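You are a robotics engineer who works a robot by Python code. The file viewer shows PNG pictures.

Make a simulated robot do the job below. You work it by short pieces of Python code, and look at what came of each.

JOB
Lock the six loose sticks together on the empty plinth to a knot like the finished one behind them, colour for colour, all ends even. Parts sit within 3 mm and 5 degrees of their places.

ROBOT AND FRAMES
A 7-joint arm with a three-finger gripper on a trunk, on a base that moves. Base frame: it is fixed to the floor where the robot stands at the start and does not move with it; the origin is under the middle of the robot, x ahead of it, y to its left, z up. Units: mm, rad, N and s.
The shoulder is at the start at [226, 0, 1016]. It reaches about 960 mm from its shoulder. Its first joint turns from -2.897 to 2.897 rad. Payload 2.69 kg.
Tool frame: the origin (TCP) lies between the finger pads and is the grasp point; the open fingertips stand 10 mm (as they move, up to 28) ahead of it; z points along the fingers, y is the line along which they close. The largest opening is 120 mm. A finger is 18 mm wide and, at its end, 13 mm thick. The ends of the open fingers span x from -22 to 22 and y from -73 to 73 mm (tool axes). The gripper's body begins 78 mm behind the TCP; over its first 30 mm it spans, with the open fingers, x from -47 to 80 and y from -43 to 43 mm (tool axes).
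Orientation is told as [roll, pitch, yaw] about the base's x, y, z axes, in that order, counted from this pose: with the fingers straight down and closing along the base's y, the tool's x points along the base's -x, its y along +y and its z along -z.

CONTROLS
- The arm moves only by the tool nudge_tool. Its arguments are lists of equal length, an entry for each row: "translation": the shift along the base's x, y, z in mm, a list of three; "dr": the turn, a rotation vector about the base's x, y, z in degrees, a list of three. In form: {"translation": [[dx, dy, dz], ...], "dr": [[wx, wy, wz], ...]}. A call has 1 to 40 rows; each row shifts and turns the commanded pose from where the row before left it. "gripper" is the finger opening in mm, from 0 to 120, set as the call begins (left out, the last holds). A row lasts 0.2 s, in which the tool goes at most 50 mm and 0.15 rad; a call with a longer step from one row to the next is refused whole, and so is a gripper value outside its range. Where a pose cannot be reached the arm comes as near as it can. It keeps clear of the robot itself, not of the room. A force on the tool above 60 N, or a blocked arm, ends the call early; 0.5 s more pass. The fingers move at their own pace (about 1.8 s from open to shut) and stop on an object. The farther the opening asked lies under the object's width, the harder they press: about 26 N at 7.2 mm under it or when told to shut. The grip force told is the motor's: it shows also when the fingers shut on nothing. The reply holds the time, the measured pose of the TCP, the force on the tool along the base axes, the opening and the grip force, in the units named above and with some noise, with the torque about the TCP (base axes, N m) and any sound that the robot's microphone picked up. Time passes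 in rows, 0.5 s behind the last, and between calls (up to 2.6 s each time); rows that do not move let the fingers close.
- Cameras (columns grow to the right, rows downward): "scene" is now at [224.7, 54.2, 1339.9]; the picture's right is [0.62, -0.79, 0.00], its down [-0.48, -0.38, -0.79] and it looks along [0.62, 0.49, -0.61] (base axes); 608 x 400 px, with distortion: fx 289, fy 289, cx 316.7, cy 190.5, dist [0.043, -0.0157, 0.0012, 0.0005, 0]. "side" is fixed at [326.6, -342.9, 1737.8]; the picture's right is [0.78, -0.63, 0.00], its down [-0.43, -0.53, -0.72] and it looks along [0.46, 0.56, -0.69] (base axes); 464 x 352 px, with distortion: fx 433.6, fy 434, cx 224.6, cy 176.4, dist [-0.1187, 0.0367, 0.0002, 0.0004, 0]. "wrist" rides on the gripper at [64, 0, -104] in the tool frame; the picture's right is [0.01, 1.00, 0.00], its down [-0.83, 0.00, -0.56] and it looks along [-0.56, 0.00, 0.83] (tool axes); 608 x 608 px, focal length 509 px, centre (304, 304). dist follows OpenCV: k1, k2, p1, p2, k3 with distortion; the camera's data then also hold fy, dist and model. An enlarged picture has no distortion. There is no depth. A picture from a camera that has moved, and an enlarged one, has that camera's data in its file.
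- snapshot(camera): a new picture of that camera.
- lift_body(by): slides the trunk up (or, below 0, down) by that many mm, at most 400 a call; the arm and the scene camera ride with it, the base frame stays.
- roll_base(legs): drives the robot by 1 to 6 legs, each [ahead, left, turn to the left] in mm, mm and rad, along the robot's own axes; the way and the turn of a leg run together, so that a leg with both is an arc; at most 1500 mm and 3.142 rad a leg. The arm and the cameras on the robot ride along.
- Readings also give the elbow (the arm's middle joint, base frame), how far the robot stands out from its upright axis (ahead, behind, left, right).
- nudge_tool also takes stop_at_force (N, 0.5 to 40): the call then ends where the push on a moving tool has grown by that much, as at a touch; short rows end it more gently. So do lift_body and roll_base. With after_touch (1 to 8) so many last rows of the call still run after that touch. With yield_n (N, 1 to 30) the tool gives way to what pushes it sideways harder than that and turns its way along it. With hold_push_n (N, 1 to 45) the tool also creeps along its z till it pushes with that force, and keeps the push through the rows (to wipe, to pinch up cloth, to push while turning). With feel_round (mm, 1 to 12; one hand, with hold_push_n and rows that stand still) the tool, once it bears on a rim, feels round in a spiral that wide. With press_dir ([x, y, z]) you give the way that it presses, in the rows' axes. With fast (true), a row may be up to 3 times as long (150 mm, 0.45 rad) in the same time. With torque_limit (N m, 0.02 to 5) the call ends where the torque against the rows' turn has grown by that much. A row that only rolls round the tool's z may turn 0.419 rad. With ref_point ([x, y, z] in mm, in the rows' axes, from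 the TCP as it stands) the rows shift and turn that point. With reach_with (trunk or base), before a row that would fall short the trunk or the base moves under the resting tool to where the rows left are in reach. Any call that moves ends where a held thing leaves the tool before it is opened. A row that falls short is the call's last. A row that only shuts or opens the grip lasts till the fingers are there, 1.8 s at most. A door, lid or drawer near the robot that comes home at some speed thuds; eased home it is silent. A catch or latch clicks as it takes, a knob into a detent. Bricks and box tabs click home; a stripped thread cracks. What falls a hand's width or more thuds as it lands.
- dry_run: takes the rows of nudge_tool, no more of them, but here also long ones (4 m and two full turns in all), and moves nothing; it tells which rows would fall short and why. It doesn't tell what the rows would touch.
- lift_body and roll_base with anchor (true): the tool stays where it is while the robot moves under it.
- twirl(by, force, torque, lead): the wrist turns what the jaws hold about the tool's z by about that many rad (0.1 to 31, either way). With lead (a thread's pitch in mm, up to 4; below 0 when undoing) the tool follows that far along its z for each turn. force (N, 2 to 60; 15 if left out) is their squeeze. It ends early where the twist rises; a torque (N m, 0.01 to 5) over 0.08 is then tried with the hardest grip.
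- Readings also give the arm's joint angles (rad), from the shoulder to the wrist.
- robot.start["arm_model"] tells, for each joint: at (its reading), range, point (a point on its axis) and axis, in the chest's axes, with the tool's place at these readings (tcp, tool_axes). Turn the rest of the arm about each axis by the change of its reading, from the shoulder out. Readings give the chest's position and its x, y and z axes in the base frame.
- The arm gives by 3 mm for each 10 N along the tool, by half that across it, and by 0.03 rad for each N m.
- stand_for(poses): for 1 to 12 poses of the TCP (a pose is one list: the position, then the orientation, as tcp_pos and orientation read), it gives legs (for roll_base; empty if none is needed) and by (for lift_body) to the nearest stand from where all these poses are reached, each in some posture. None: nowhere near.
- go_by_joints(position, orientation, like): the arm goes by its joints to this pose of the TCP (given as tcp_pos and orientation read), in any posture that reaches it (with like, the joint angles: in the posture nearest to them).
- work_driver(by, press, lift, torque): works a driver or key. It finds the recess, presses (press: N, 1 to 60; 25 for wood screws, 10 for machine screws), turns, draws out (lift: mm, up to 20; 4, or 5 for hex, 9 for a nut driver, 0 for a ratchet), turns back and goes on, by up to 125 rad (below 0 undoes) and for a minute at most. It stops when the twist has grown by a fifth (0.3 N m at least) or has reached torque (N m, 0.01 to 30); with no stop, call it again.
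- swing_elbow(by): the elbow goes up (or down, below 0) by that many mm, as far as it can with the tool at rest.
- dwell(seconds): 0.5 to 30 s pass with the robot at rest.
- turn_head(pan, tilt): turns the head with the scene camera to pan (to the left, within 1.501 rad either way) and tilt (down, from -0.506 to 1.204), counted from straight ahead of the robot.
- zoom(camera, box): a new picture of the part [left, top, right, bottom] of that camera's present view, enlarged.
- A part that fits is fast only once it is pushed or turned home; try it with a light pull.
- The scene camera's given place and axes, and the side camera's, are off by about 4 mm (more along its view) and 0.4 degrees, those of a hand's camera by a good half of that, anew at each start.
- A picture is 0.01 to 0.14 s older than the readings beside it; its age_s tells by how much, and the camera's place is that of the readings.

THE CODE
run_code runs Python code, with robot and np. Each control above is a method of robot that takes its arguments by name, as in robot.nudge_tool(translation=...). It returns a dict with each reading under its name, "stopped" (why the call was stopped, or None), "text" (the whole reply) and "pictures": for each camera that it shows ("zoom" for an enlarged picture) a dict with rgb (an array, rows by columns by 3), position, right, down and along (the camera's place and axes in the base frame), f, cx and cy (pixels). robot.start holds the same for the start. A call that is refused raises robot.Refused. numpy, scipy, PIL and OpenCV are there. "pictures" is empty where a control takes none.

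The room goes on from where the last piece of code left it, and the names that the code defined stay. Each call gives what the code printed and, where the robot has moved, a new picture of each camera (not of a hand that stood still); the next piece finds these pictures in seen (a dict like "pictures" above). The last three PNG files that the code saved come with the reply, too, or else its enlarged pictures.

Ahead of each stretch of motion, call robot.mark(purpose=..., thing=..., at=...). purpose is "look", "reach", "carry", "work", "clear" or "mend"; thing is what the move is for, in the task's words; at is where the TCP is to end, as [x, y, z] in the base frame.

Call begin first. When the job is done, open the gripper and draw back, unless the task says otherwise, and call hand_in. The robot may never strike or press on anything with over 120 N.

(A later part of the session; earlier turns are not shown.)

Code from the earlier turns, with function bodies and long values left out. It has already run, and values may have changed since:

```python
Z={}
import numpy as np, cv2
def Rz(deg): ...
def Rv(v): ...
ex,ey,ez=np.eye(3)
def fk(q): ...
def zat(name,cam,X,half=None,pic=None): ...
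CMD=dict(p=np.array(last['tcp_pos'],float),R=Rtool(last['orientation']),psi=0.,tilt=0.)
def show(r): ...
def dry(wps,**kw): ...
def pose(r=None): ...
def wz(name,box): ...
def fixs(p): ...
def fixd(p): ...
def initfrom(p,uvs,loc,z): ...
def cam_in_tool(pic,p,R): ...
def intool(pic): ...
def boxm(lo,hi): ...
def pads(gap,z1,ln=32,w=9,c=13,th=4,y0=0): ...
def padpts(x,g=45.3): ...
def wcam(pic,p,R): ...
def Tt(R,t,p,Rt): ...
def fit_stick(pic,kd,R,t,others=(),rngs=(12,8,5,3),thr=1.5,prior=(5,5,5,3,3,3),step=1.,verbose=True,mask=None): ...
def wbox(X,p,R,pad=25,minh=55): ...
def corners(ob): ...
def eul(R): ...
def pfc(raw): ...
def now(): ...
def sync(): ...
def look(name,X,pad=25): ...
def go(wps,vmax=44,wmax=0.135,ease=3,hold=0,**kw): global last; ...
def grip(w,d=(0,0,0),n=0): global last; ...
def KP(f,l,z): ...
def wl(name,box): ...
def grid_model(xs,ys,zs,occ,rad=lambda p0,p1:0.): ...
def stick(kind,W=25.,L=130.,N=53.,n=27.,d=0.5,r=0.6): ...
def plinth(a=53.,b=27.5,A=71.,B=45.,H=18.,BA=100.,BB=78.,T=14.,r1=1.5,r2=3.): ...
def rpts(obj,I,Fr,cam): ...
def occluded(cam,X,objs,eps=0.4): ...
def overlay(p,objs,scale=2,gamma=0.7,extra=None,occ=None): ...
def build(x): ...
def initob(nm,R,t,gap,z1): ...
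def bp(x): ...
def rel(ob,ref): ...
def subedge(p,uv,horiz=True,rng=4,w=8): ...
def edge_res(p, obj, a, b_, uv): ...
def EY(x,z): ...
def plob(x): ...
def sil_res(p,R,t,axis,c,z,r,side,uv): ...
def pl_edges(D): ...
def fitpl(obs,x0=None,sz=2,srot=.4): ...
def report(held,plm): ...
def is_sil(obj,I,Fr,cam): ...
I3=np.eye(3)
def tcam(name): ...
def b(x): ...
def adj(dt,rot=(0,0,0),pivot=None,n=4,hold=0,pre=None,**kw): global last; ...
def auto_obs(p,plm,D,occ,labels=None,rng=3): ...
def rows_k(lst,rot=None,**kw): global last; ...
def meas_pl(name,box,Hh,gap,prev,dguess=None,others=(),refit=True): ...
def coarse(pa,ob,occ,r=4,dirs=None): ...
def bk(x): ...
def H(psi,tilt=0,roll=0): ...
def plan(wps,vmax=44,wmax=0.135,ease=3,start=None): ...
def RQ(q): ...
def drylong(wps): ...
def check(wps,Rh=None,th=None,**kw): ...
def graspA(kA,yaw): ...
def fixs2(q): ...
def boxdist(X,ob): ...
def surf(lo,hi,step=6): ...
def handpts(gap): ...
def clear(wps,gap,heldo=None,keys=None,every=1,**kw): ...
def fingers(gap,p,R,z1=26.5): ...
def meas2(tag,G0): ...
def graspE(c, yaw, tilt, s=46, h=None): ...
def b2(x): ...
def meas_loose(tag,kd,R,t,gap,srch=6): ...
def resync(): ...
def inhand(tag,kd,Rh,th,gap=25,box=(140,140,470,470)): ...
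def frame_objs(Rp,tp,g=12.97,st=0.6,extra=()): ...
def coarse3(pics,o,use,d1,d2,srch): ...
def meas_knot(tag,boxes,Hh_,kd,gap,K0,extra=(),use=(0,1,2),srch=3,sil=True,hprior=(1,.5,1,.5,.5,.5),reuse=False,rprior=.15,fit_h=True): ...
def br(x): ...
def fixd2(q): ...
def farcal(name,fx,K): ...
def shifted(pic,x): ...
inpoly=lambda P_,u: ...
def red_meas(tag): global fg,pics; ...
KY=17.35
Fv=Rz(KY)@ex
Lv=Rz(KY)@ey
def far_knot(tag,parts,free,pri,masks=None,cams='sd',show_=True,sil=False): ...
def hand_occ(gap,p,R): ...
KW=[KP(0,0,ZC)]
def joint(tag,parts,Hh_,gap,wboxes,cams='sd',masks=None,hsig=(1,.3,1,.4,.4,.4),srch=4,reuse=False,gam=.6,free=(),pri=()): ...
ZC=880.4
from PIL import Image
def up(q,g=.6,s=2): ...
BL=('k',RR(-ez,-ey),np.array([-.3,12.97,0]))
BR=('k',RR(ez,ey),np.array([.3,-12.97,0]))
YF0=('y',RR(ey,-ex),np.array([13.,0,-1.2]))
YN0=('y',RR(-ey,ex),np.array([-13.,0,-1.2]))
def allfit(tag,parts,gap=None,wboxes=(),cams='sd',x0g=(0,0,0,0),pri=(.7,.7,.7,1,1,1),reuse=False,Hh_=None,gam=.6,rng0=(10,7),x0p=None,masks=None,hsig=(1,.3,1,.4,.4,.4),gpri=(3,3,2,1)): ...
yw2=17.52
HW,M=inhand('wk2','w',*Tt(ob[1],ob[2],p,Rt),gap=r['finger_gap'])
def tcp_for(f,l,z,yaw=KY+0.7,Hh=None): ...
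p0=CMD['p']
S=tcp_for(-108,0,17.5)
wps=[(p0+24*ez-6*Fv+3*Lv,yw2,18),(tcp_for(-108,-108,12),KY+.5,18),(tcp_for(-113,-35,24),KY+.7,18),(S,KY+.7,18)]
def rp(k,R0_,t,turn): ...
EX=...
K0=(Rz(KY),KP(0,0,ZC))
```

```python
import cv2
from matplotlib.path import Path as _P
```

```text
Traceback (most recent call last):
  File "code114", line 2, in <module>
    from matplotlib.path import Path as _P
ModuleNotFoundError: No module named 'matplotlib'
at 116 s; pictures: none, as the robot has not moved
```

```python
import cv2
def armmask(q,extra=None):
    a=cv2.GaussianBlur(q['rgb'].astype(np.float32),(0,0),1);R_,G_,B_=a[...,0],a[...,1],a[...,2]
    m=((G_>R_*1.12)&(G_>70)).astype(np.uint8)
    m=cv2.morphologyEx(m,cv2.MORPH_OPEN,np.ones((3,3),np.uint8));m=cv2.morphologyEx(m,cv2.MORPH_CLOSE,np.ones((25,25),np.uint8))
    if extra is not None:
        for e in extra: cv2.fillPoly(m,[np.array(e,np.int32)],1)
    return cv2.dilate(m,np.ones((9,9),np.uint8))
def mfun(m):
    return lambda u: m[np.clip(u[:,1].round().astype(int),0,m.shape[0]-1),np.clip(u[:,0].round().astype(int),0,m.shape[1]-1)]==0
def polym(shape,poly):
    m=np.ones(shape[:2],np.uint8);cv2.fillPoly(m,[(np.array(poly)/2).astype(np.int32)],0);return m
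for i in range(3): Z['wk3w%d'%i]=Z['wk3%d'%i]
Z['wk3s']=Z['a'];Z['wk3d']=Z['b']
ms=polym(Z['a']['rgb'].shape,[(515,228),(1216,280),(1216,794),(510,794),(510,715),(470,660),(548,430)])
md=polym(Z['b']['rgb'].shape,[(190,325),(928,520),(928,708),(260,708),(255,615),(175,480),(200,360)])
PK=[BL,BR]+EX
WB=[(170,320,430,580),(140,140,470,470),(225,390,375,540)]
KW[0]=np.array([788.,382.,880.7])
res,held=allfit('wk3',PK,25.5,WB,reuse=True,Hh_=HW,masks=[mfun(ms),mfun(md)],pri=(.3,.3,.2,.3,.3,.4),gpri=(.3,.4,.3,.3),rng0=(7,5))
Image.open('t1.png').save('t5.png');Image.open('t2.png').save('t6.png')
```

```text
knot [787.49 381.94 880.94] [0.28 0.12 0.12] cams [ 0.05 -0.06  0.1   0.14] lean [ 0.14 -0.14 -0.1   0.16]
k centre [-0.55 12.66  0.18] off [-0.25 -0.31  0.18] turn [ 0.26 -0.24 -0.11]
k centre [  0.15 -13.12   0.02] off [-0.15 -0.15  0.02] turn [ 0.22 -0.13 -0.12]
r centre [ -0.11  -0.04 -13.54] off [-0.21 -0.14  0.06] turn [ 0.11 -0.01 -0.18]
y centre [13.41  0.64 -0.72] off [-0.09 -0.06  0.38] turn [-0.04 -0.17 -0.17]
y centre [-13.3   -0.66  -0.95] off [-0.1  -0.21  0.25] turn [ 0.09 -0.12 -0.24]
held centre [-110.22    1.09   17.8 ] front [-45.22   1.43  17.99] rpy [-0.6  -0.17  0.3 ] inhand [ 0.   -0.03  0.06  0.02 -0.1  -0.02]
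tool in knot [-165.39    1.16   39.33]
at 116 s; pictures: t1.png, t5.png
```

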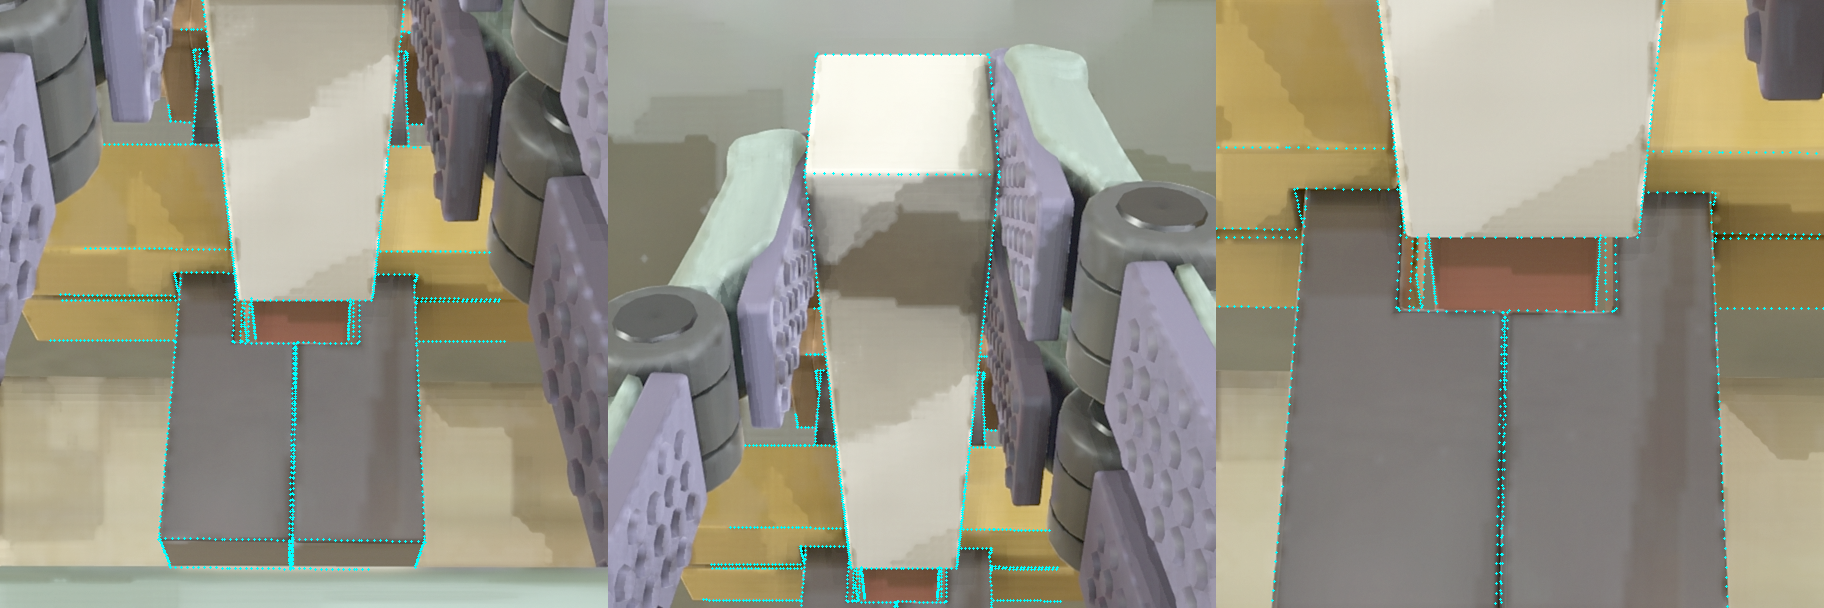

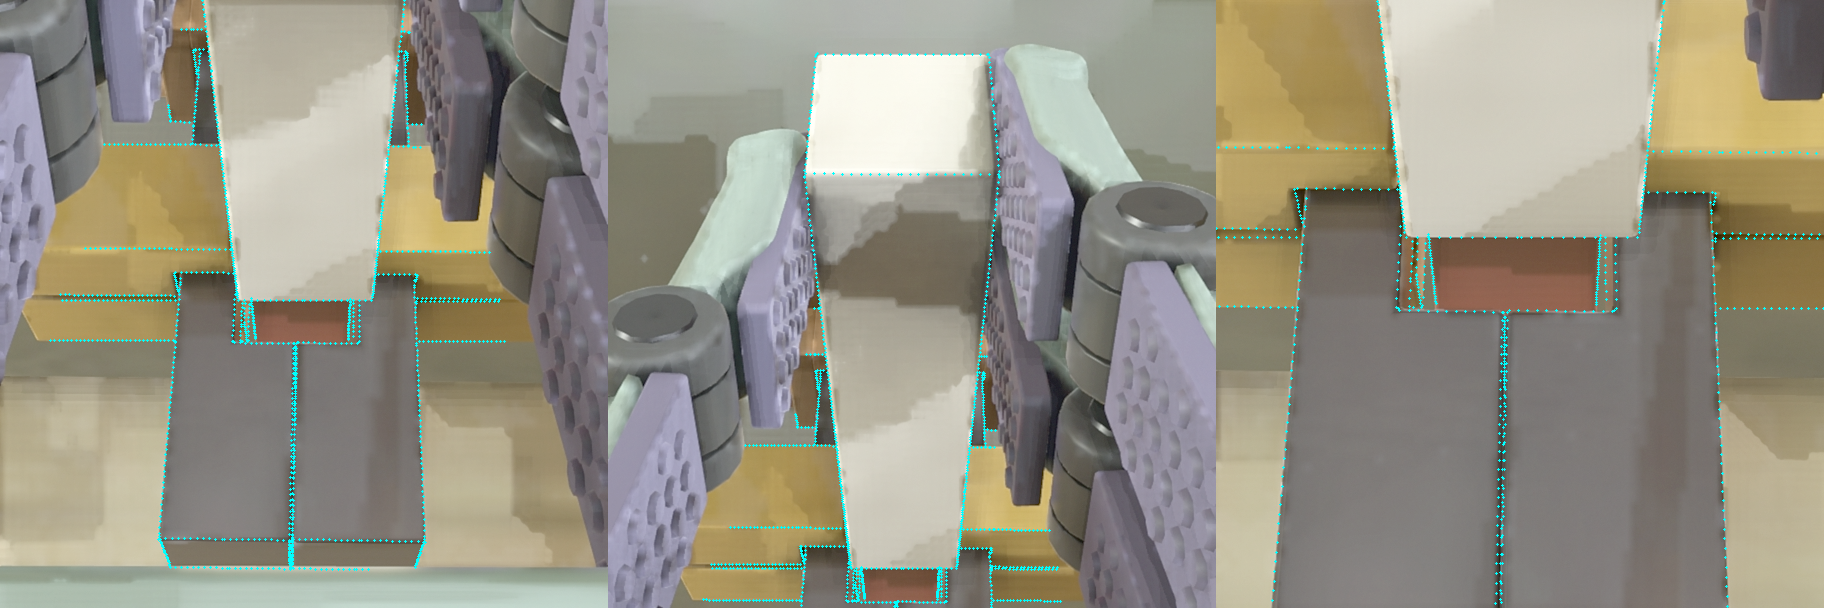

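View /workdir/runs/start0/t2.png

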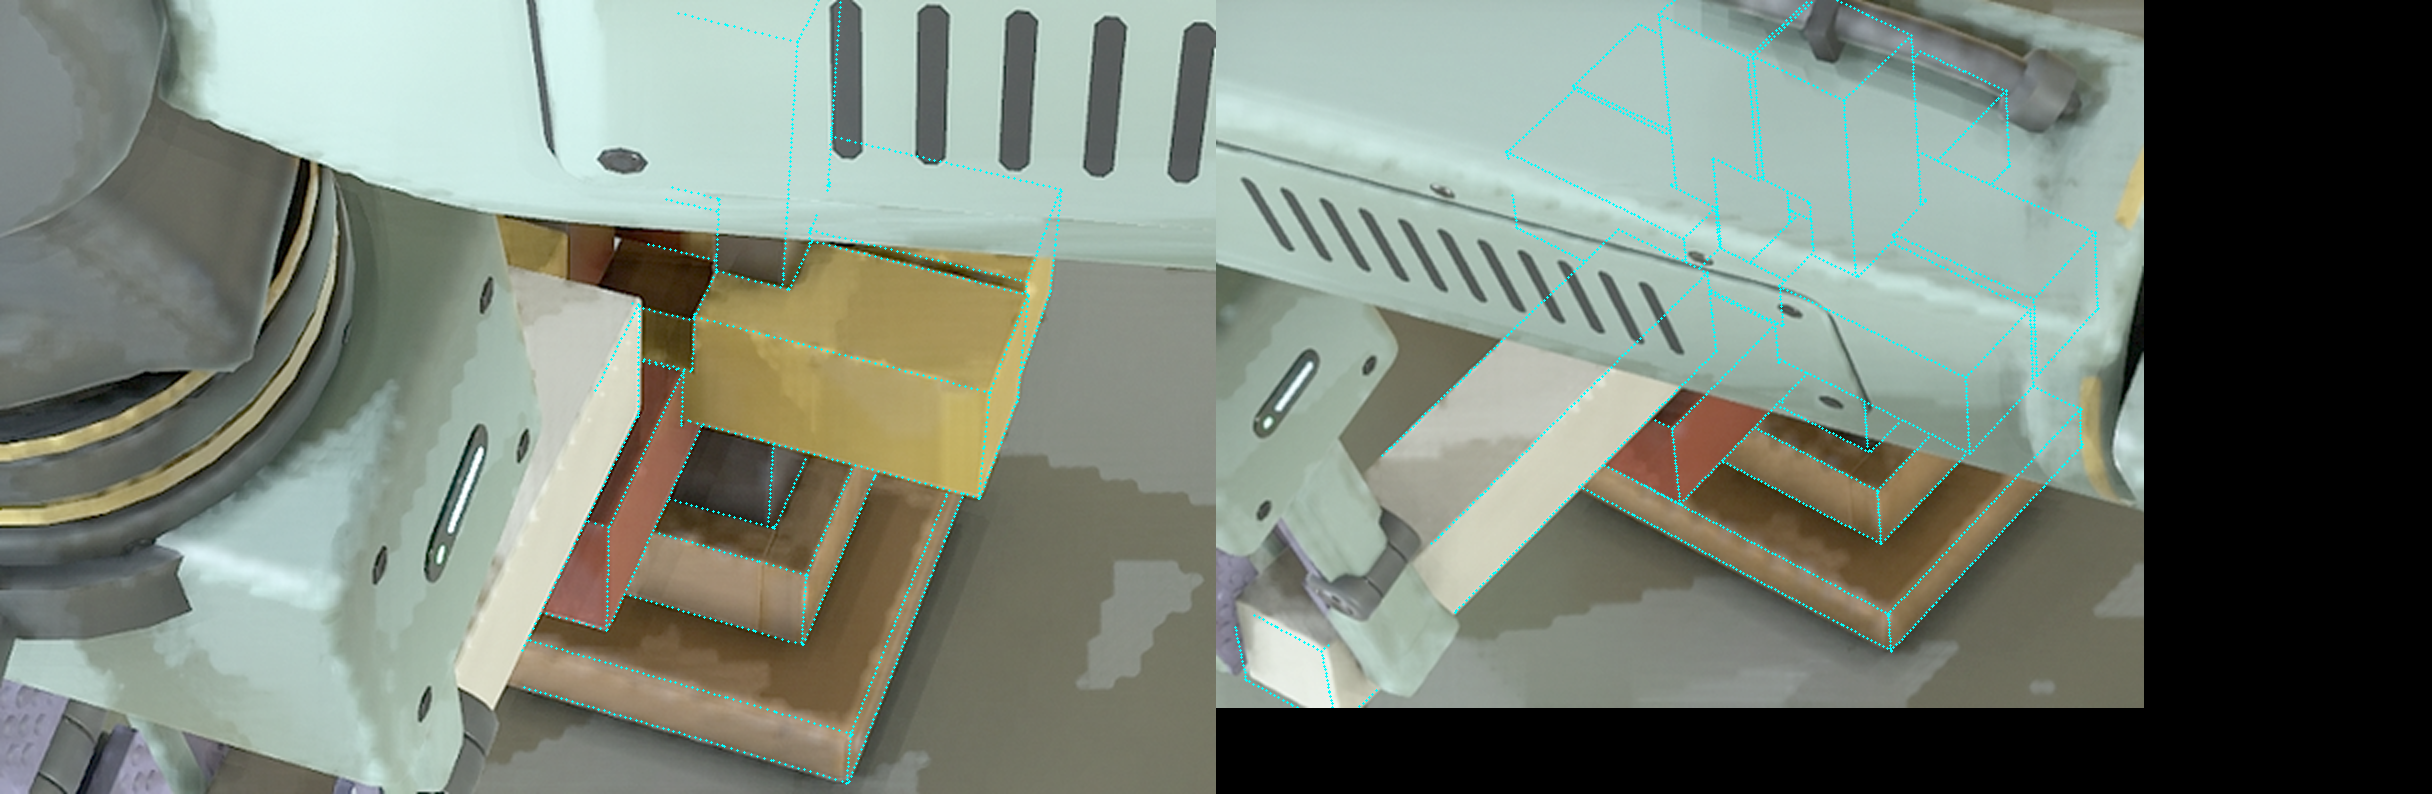

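```python
p,Rt=now();tip=p+Rt@(HW[2]+65*HW[1][:,0])
r=adj((15,-1.95,-4.9),(0.7,0.0,0.25),pivot=tip,n=5)
def look3(tag,cs=KP(-30,0,880)):
    for i,b_ in enumerate(WB): wz(tag+'w%d'%i,list(b_))
    zat(tag+'s','scene',cs,45);zat(tag+'d','side',cs,38)
    Image.fromarray(np.hstack([up(Z[tag+'s']),np.pad(up(Z[tag+'d']),((0,up(Z[tag+'s']).shape[0]-up(Z[tag+'d']).shape[0]),(0,0),(0,0)))])).save('t3.png')
K,out,hd=meas_knot('wk4',WB,HW,'w',25.5,K0,extra=EX,use=(0,1,2,4,5),srch=4,sil=False)
look3('wk4')
```

```text
t 117.5 stopped None tcp [645.1 334.3 913.8] off cmd [-1.15  0.24 -0.67] [-0.36 -0.1  -0.2 ] F [0.1, 0.7, 0.4] M [0.0, 0.05, -0.01] gap 25.5 25.6 q [0.293, 1.878, -1.312, 2.304, 1.658, -1.593, 1.73] elbow [712.6, -25.4, 1131.7] chest [275.4, 40.7, 1014.9]
["joints allow a turn about the tool's z of: [1.222, -4.712]"]
in hand change [ 0.07 -0.   -0.06] [-0.1  -0.04  0.02]
n [201, 165, 24, 96, 122, 41, 54, 25, 97, 134, 122, 83, 0, 52, 75] rms 0.6
coarse [-0.33 -1.95 -1.19] knot [787.47 379.69 878.92] [ 0.29  0.17 17.64] dgap -0.21 sd [0.1  0.03 0.05 0.02 0.04 0.04 0.01]
held centre [-94.02  -0.36  13.22] front [-29.03   0.09  13.46] rpy [-0.   -0.22  0.4 ]
at 117 s; pictures: scene, wrist, side, t1.png
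```

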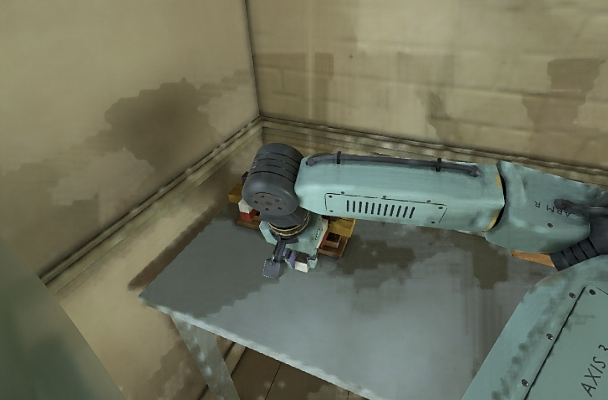

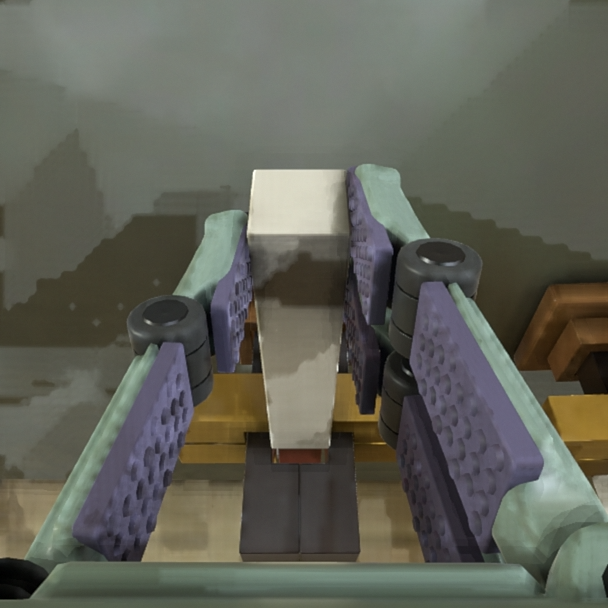

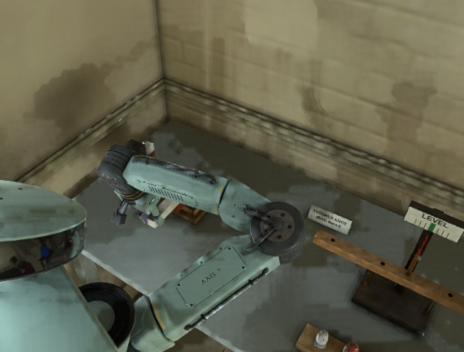

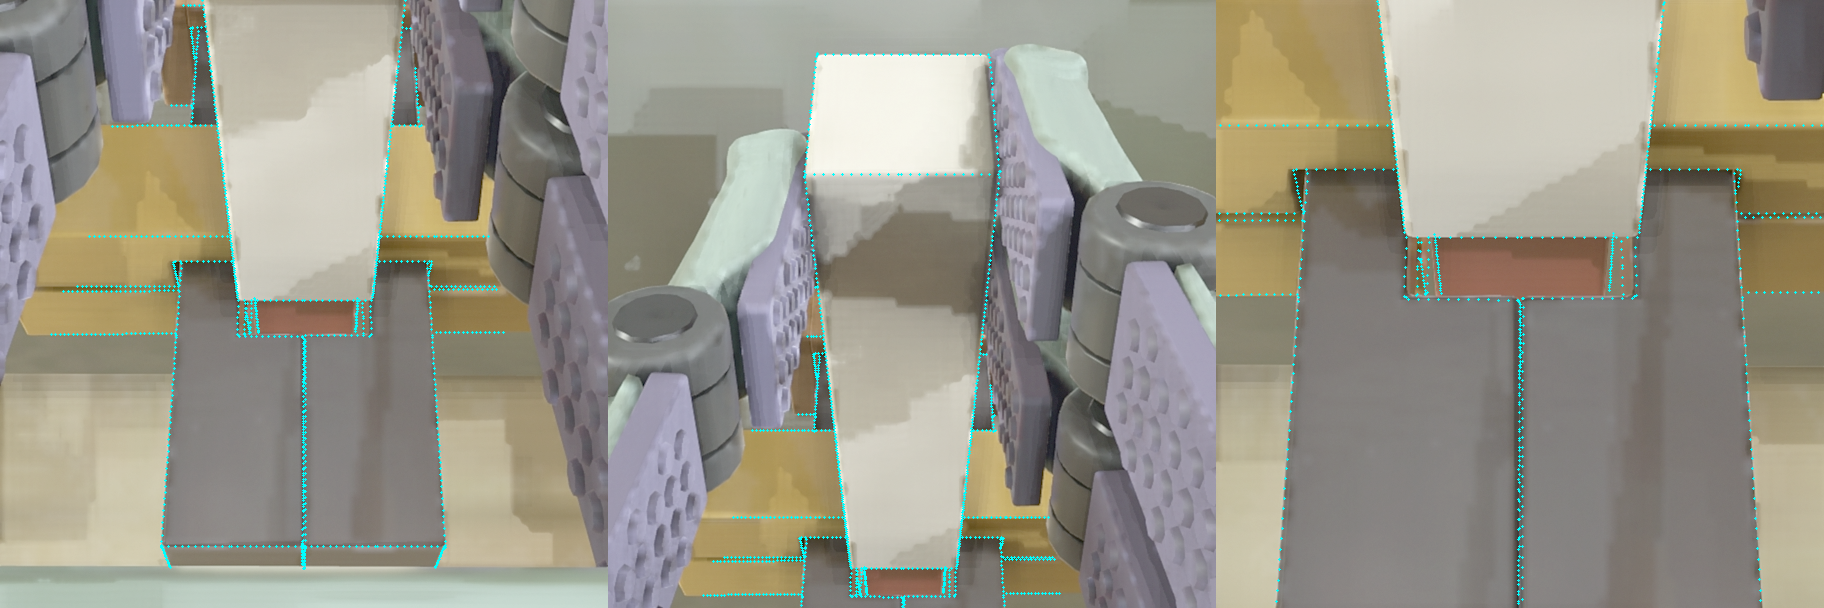

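View /workdir/runs/start0/t3.png

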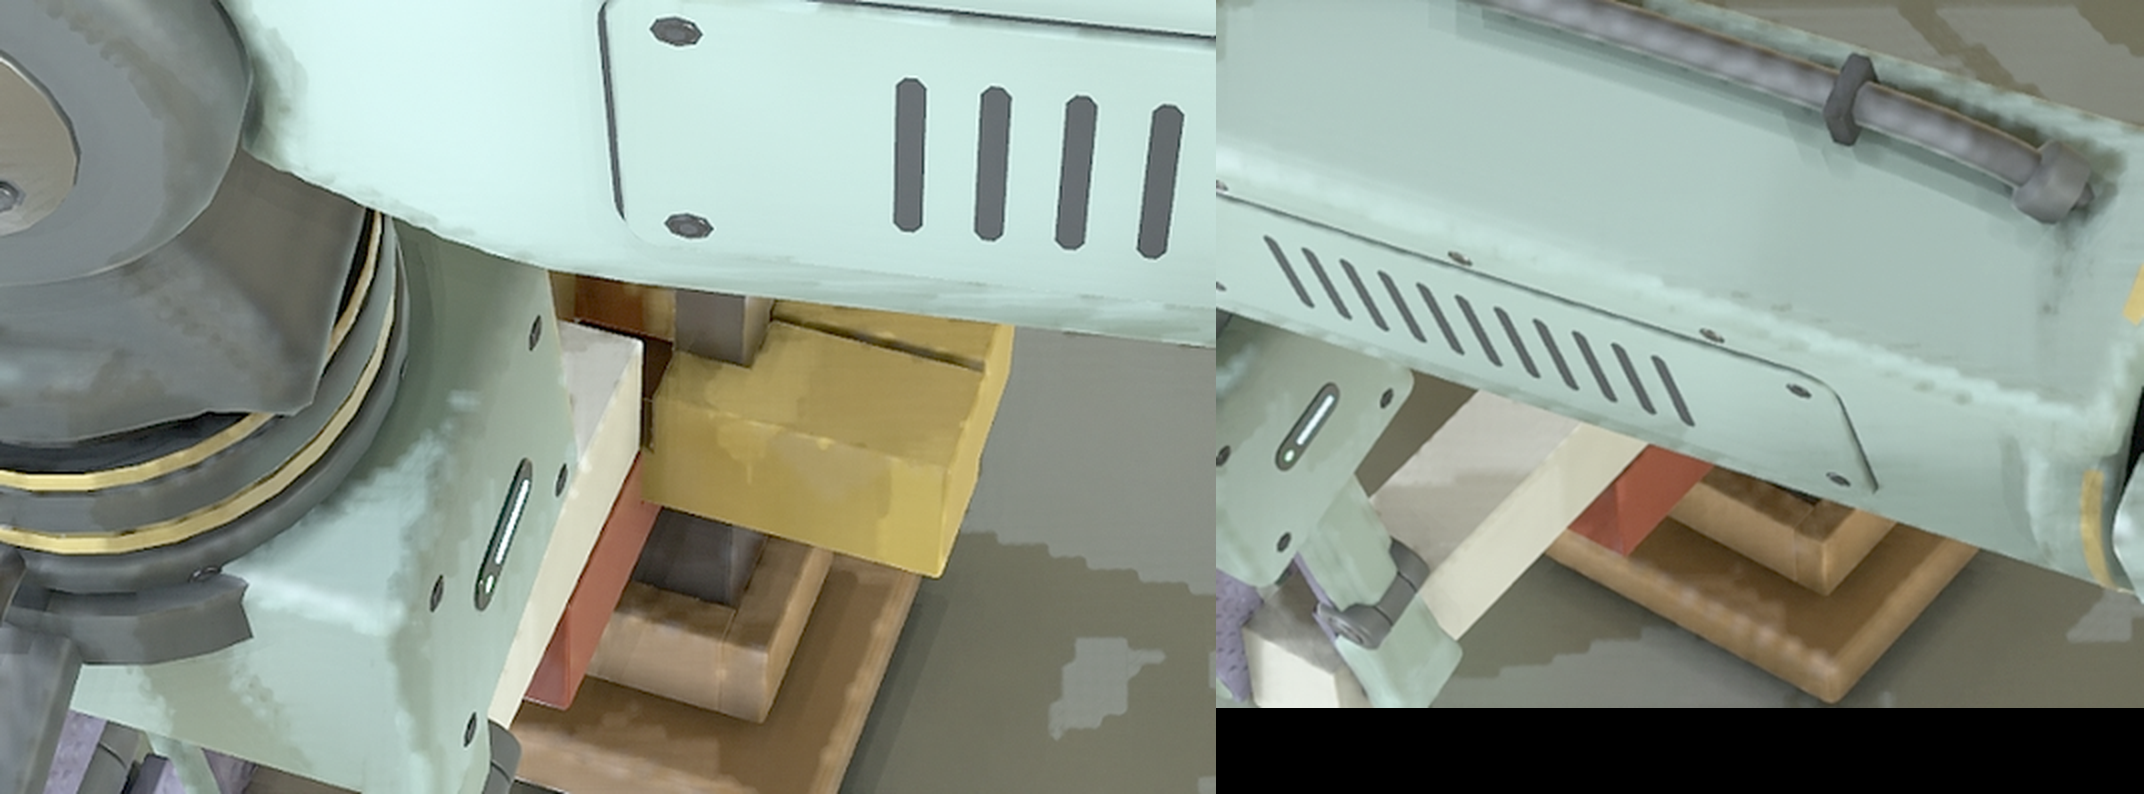

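```python
ms=polym(Z['wk4s']['rgb'].shape,[(565,282),(1216,358),(1216,794),(535,794),(530,735),(505,690),(588,450)])
md=polym(Z['wk4d']['rgb'].shape,[(215,378),(928,600),(928,708),(262,708),(258,640),(165,500),(212,400)])
KW[0]=np.array([787.5,380.5,879.5])
res,held=allfit('wk4',PK,25.5,WB,reuse=True,Hh_=HW,masks=[mfun(ms),mfun(md)],pri=(.3,.3,.2,.3,.3,.4),gpri=(.3,.4,.3,.3),rng0=(7,5))
def rel(res,held):
    Rr,t=held;bl,br,rd,yf,yn=res
    def keyat(f): s=(f-t[0])/Rr[0,0];return t+s*Rr[:,0]
    wl_=(bl[2]+bl[1]@bl[1].T@np.zeros(3));
    def loc(part,R0_,v): return part[2]+part[1]@R0_.T@np.array(v,float)
    for nm,f,pl,pr_ in (('near yellow',-25.7,loc(yn,YN0[1],(-12.7,13.3,6)),loc(yn,YN0[1],(-12.7,-13.3,6))),('blacks front',-12.7,loc(bl,BL[1],(-12.7,.3,13)),loc(br,BR[1],(-12.7,-.3,13))),('blacks back',12.7,loc(bl,BL[1],(12.7,.3,13)),loc(br,BR[1],(12.7,-.3,13))),('far yellow',13,loc(yf,YF0[1],(0,13.3,6)),loc(yf,YF0[1],(0,-13.3,6)))):
        k=keyat(f);print('%-13s gap left %.2f right %.2f'%(nm,pl[1]-k[1]-12.7,k[1]-12.7-pr_[1]))
    top=min(loc(bl,BL[1],(0,-6,26.3))[2],loc(br,BR[1],(0,6,26.3))[2])
    print('gap top %.2f; under: red near end %.2f, red near %.2f, red far %.2f, red far end %.2f'%((top-keyat(0)[2]-12.7,)+tuple(keyat(f)[2]-12.7-loc(rd,I3,(f,0,12.7))[2] for f in (-65,-26.3,26.3,65))))
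rel(res,held)
```

```text
knot [786.73 379.5  879.28] [ 0.1   0.17 -0.03] cams [ 0.08 -0.08 -0.06 -0.01] lean [ 0.05 -0.01 -0.19 -0.11]
k centre [-0.33 12.59 -0.15] off [-0.03 -0.38 -0.15] turn [ 0.24 -0.04 -0.26]
k centre [  0.15 -12.87  -0.22] off [-0.15  0.1  -0.22] turn [ 0.05 -0.08 -0.17]
r centre [  0.05  -0.02 -13.79] off [-0.05 -0.12 -0.19] turn [-0.14  0.08 -0.44]
y centre [13.45  0.75 -1.12] off [-0.05  0.05 -0.02] turn [-0.16 -0.07 -0.26]
y centre [-13.19  -0.64  -1.2 ] off [ 0.01 -0.19  0.  ] turn [-0.04  0.28 -0.29]
held centre [-93.18  -0.97  12.84] front [-28.18  -0.15  13.1 ] rpy [ 0.06 -0.23  0.72] inhand [ 0.03 -0.02  0.03 -0.01 -0.09 -0.02]
tool in knot [-148.33   -1.55   34.29]
near yellow   gap left 0.00 right 1.20
blacks front  gap left 0.15 right 0.49
blacks back   gap left -0.29 right 0.88
far yellow    gap left 1.00 right 0.20
gap top 0.17; under: red near end 1.26, red near 1.47, red far 1.75, red far end 1.96
at 117 s; pictures: t1.png
```

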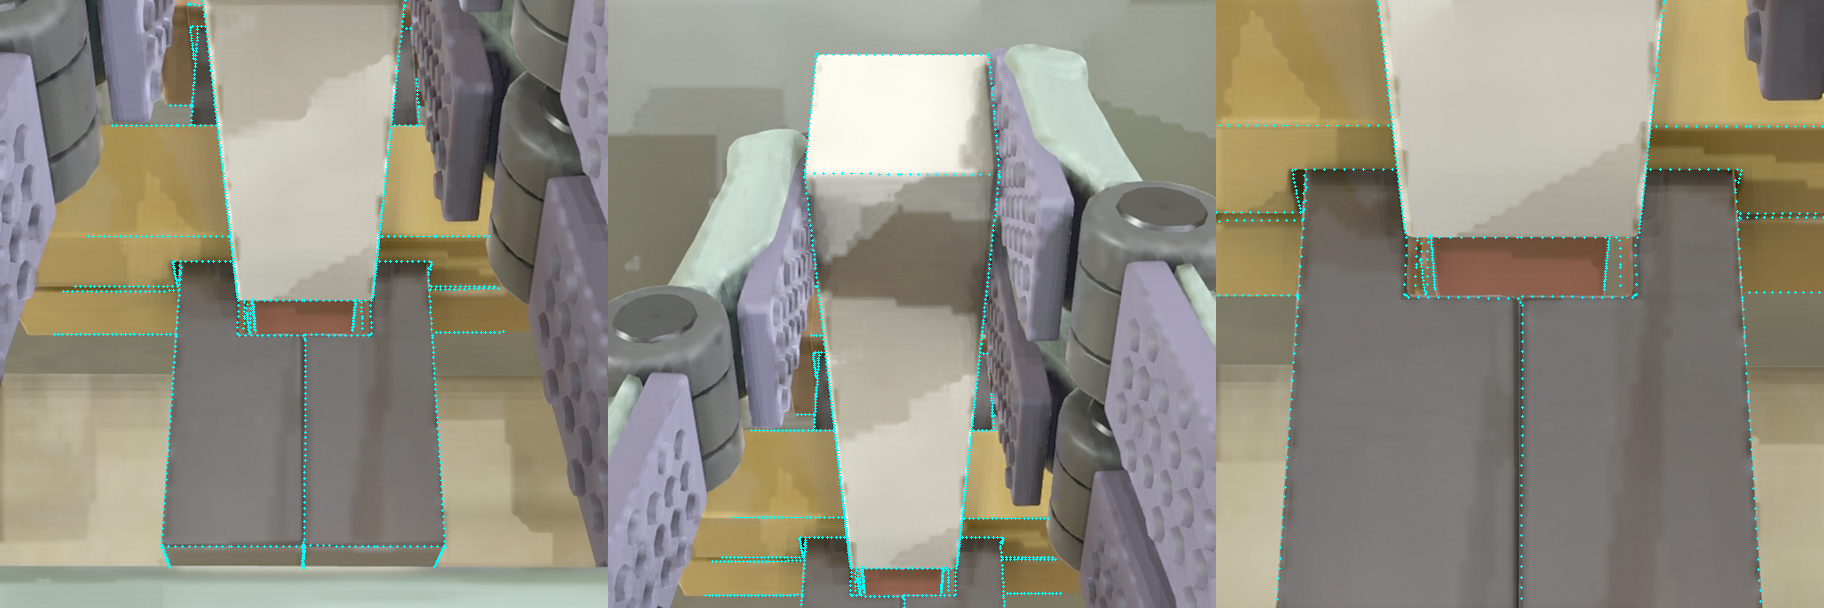

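```python
robot.mark(purpose='work',thing='white key stick',at=list(map(float,tcp_for(0,0,12))))
r=rows_k([(0.8,-0.35,-0.55),(1.2,-0.05,-0.15),(3,0,0),(4,0,0),(3.5,0,0)],stop_at_force=1.5)
look3('wk5')
K,out,hd=meas_knot('wk5w',WB,HW,'w',25.5,K0,extra=EX,use=(0,1,2,4,5),srch=4,sil=False,reuse=True)
```

```text
t 118.8 stopped None tcp [657.7 337.1 914.1] off cmd [-0.6  -0.31  0.33] [-0.36 -0.1  -0.2 ] F [-0.4, 1.1, 0.1] M [0.04, -0.02, 0.0] gap 25.5 26.5 q [0.297, 1.869, -1.323, 2.274, 1.642, -1.593, 1.696] elbow [713.7, -24.4, 1129.9] chest [275.4, 40.7, 1014.9]
["joints allow a turn about the tool's z of: [1.222, -4.712]"]
in hand change [ 0.12  0.01 -0.12] [-0.1  -0.    0.03]
n [187, 149, 16, 76, 80, 47, 50, 13, 78, 95, 120, 80, 0, 40, 56] rms 0.6
coarse [ 0.53 -0.62  0.39] knot [788.31 380.99 880.48] [ 0.33 -0.18 17.77] dgap -0.22 sd [0.11 0.04 0.05 0.03 0.04 0.05 0.01]
held centre [-82.28  -1.31  12.49] front [-17.28  -0.99  12.22] rpy [-0.    0.23  0.28]
at 119 s; pictures: scene, wrist, side, t1.png
```

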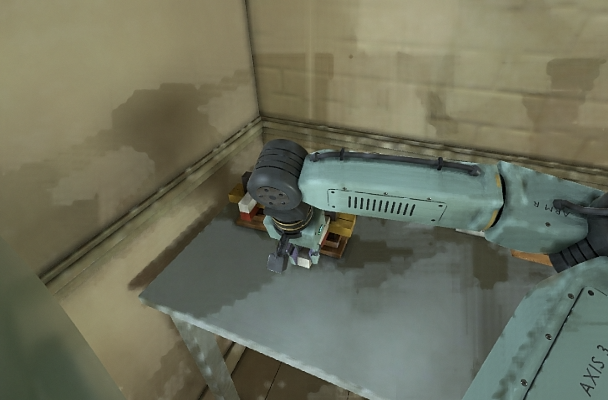

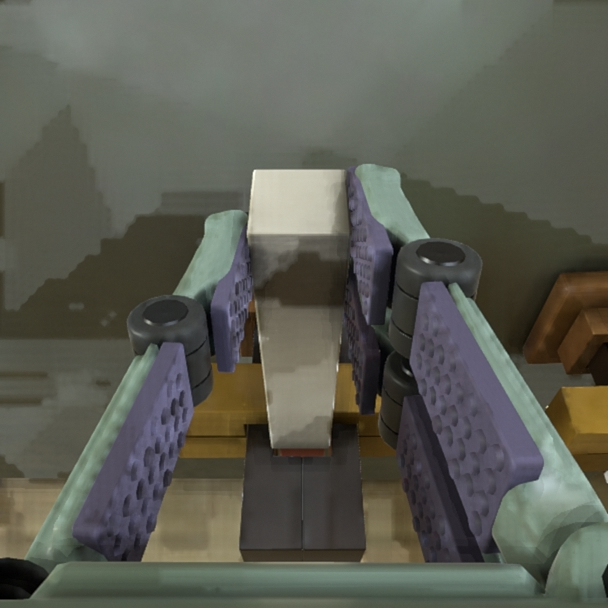

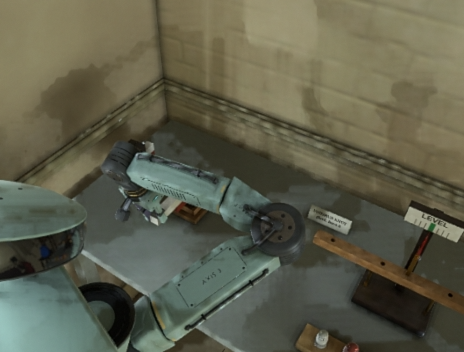

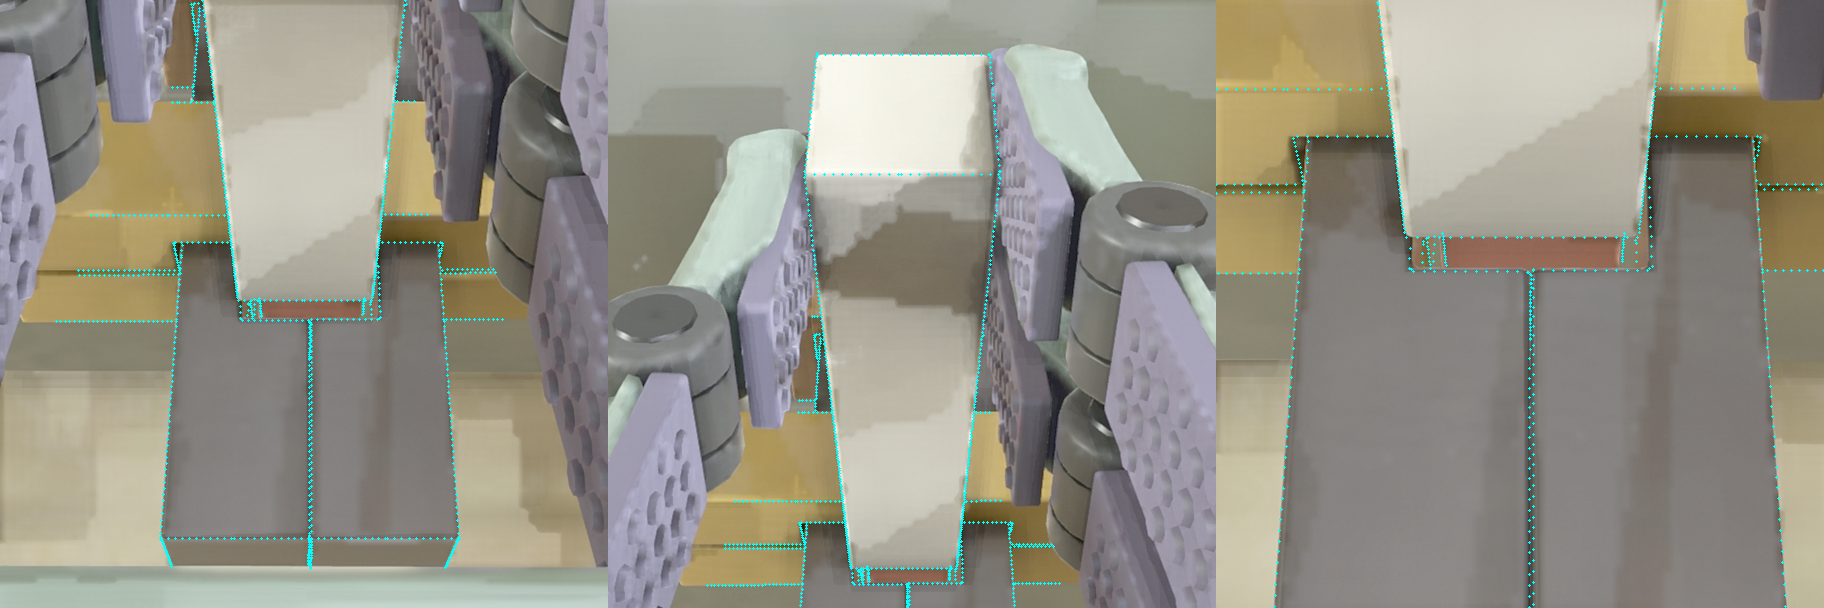

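View /workdir/runs/start0/t3.png

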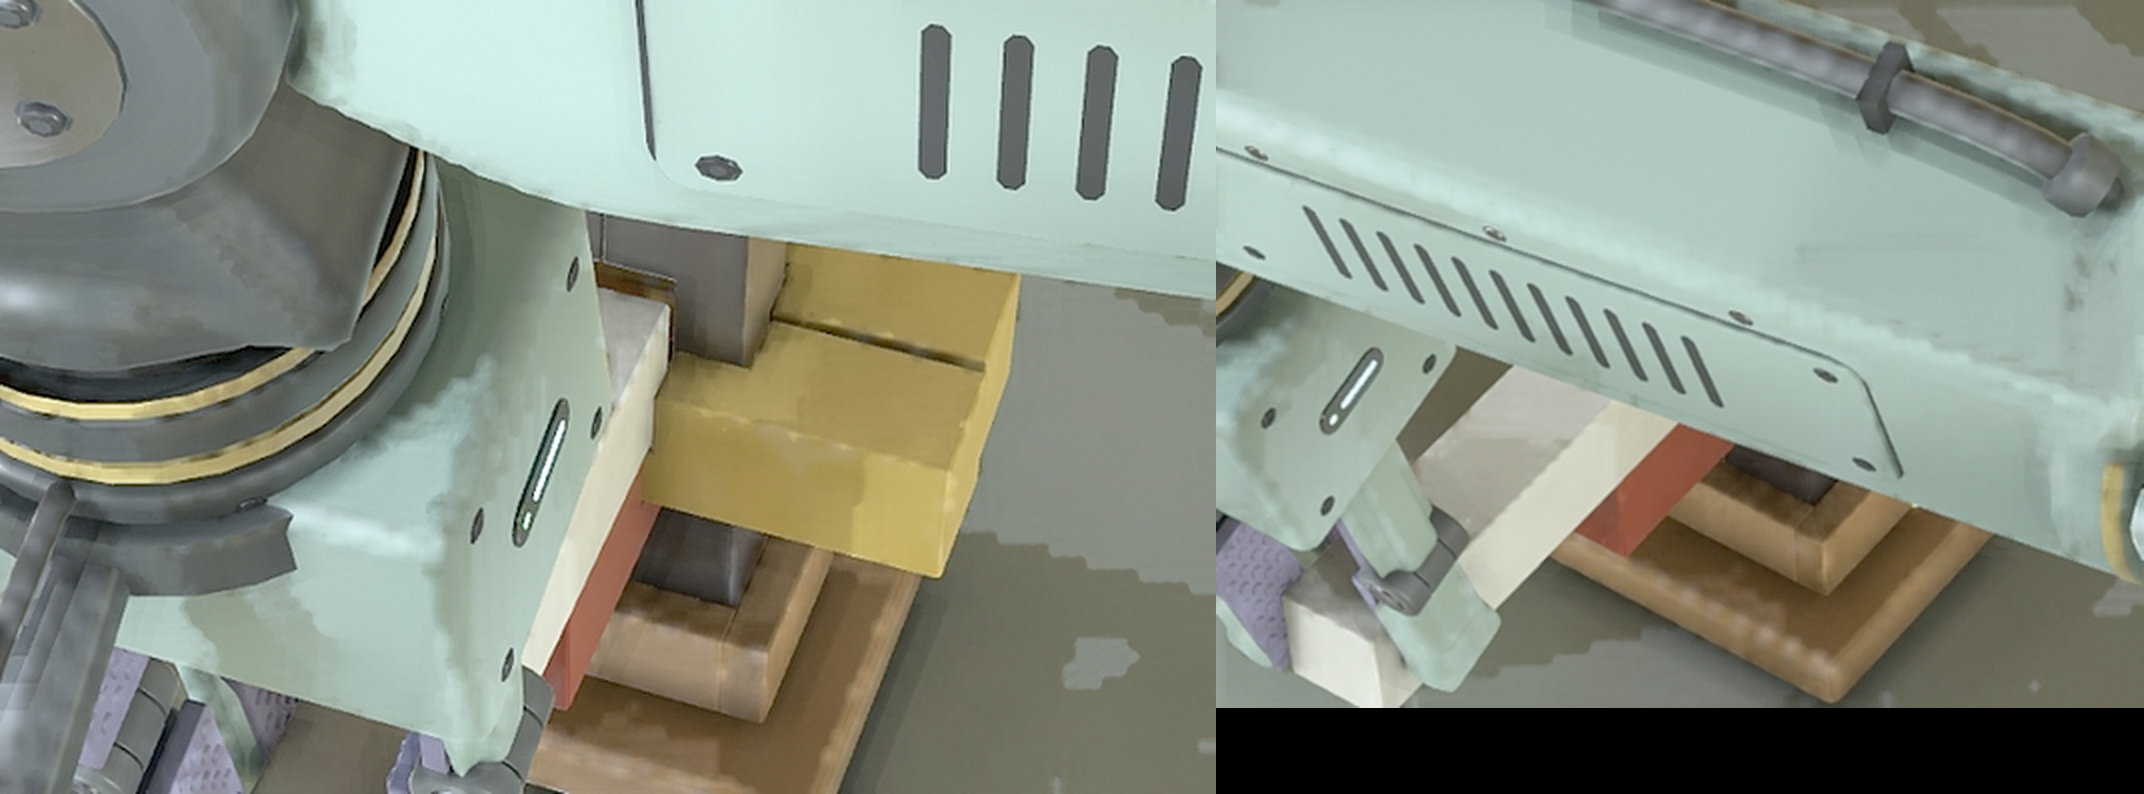

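```python
ms=polym(Z['wk5s']['rgb'].shape,[(600,222),(1216,302),(1216,794),(560,794),(565,700),(540,650),(622,400)])
md=polym(Z['wk5d']['rgb'].shape,[(255,355),(928,592),(928,708),(280,708),(295,610),(215,470),(250,370)])
KW[0]=np.array([787.5,380.8,880.0])
res,held=allfit('wk5',PK,25.5,WB,reuse=True,Hh_=HW,masks=[mfun(ms),mfun(md)],pri=(.3,.3,.2,.3,.3,.4),gpri=(.3,.4,.3,.3),rng0=(7,5))
rel(res,held)
wz('c',[250,405,350,505]);Image.fromarray(up(Z['c'],.55)).save('t4.png')
```

```text
knot [788.23 381.09 880.51] [0.12 0.05 0.06] cams [ 0.09 -0.04 -0.1   0.02] lean [ 0.1  -0.18 -0.08 -0.02]
k centre [-0.5  12.57  0.02] off [-0.2  -0.4   0.02] turn [ 0.25 -0.11 -0.07]
k centre [ -0.07 -12.92  -0.25] off [-0.37  0.05 -0.25] turn [ 0.13 -0.34  0.05]
r centre [ -0.03  -0.09 -13.63] off [-0.13 -0.19 -0.03] turn [ 0.11 -0.18 -0.21]
y centre [13.28  0.72 -0.99] off [-0.22  0.02  0.11] turn [-0.11 -0.16 -0.19]
y centre [-13.33  -0.57  -1.17] off [-0.13 -0.12  0.03] turn [ 0.04 -0.07 -0.14]
held centre [-82.23  -2.01  12.15] front [-17.24  -1.28  12.12] rpy [0.11 0.02 0.64] inhand [ 0.1  -0.   -0.09 -0.02 -0.02  0.01]
tool in knot [-137.22   -2.56   33.68]
near yellow   gap left 1.28 right -0.08
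blacks front  gap left 1.36 right -0.66
blacks back   gap left 1.04 right -0.40
far yellow    gap left 2.27 right -1.07
gap top 1.24; under: red near end 0.58, red near 0.44, red far 0.25, red far end 0.11
at 119 s; pictures: t1.png, t4.png
```

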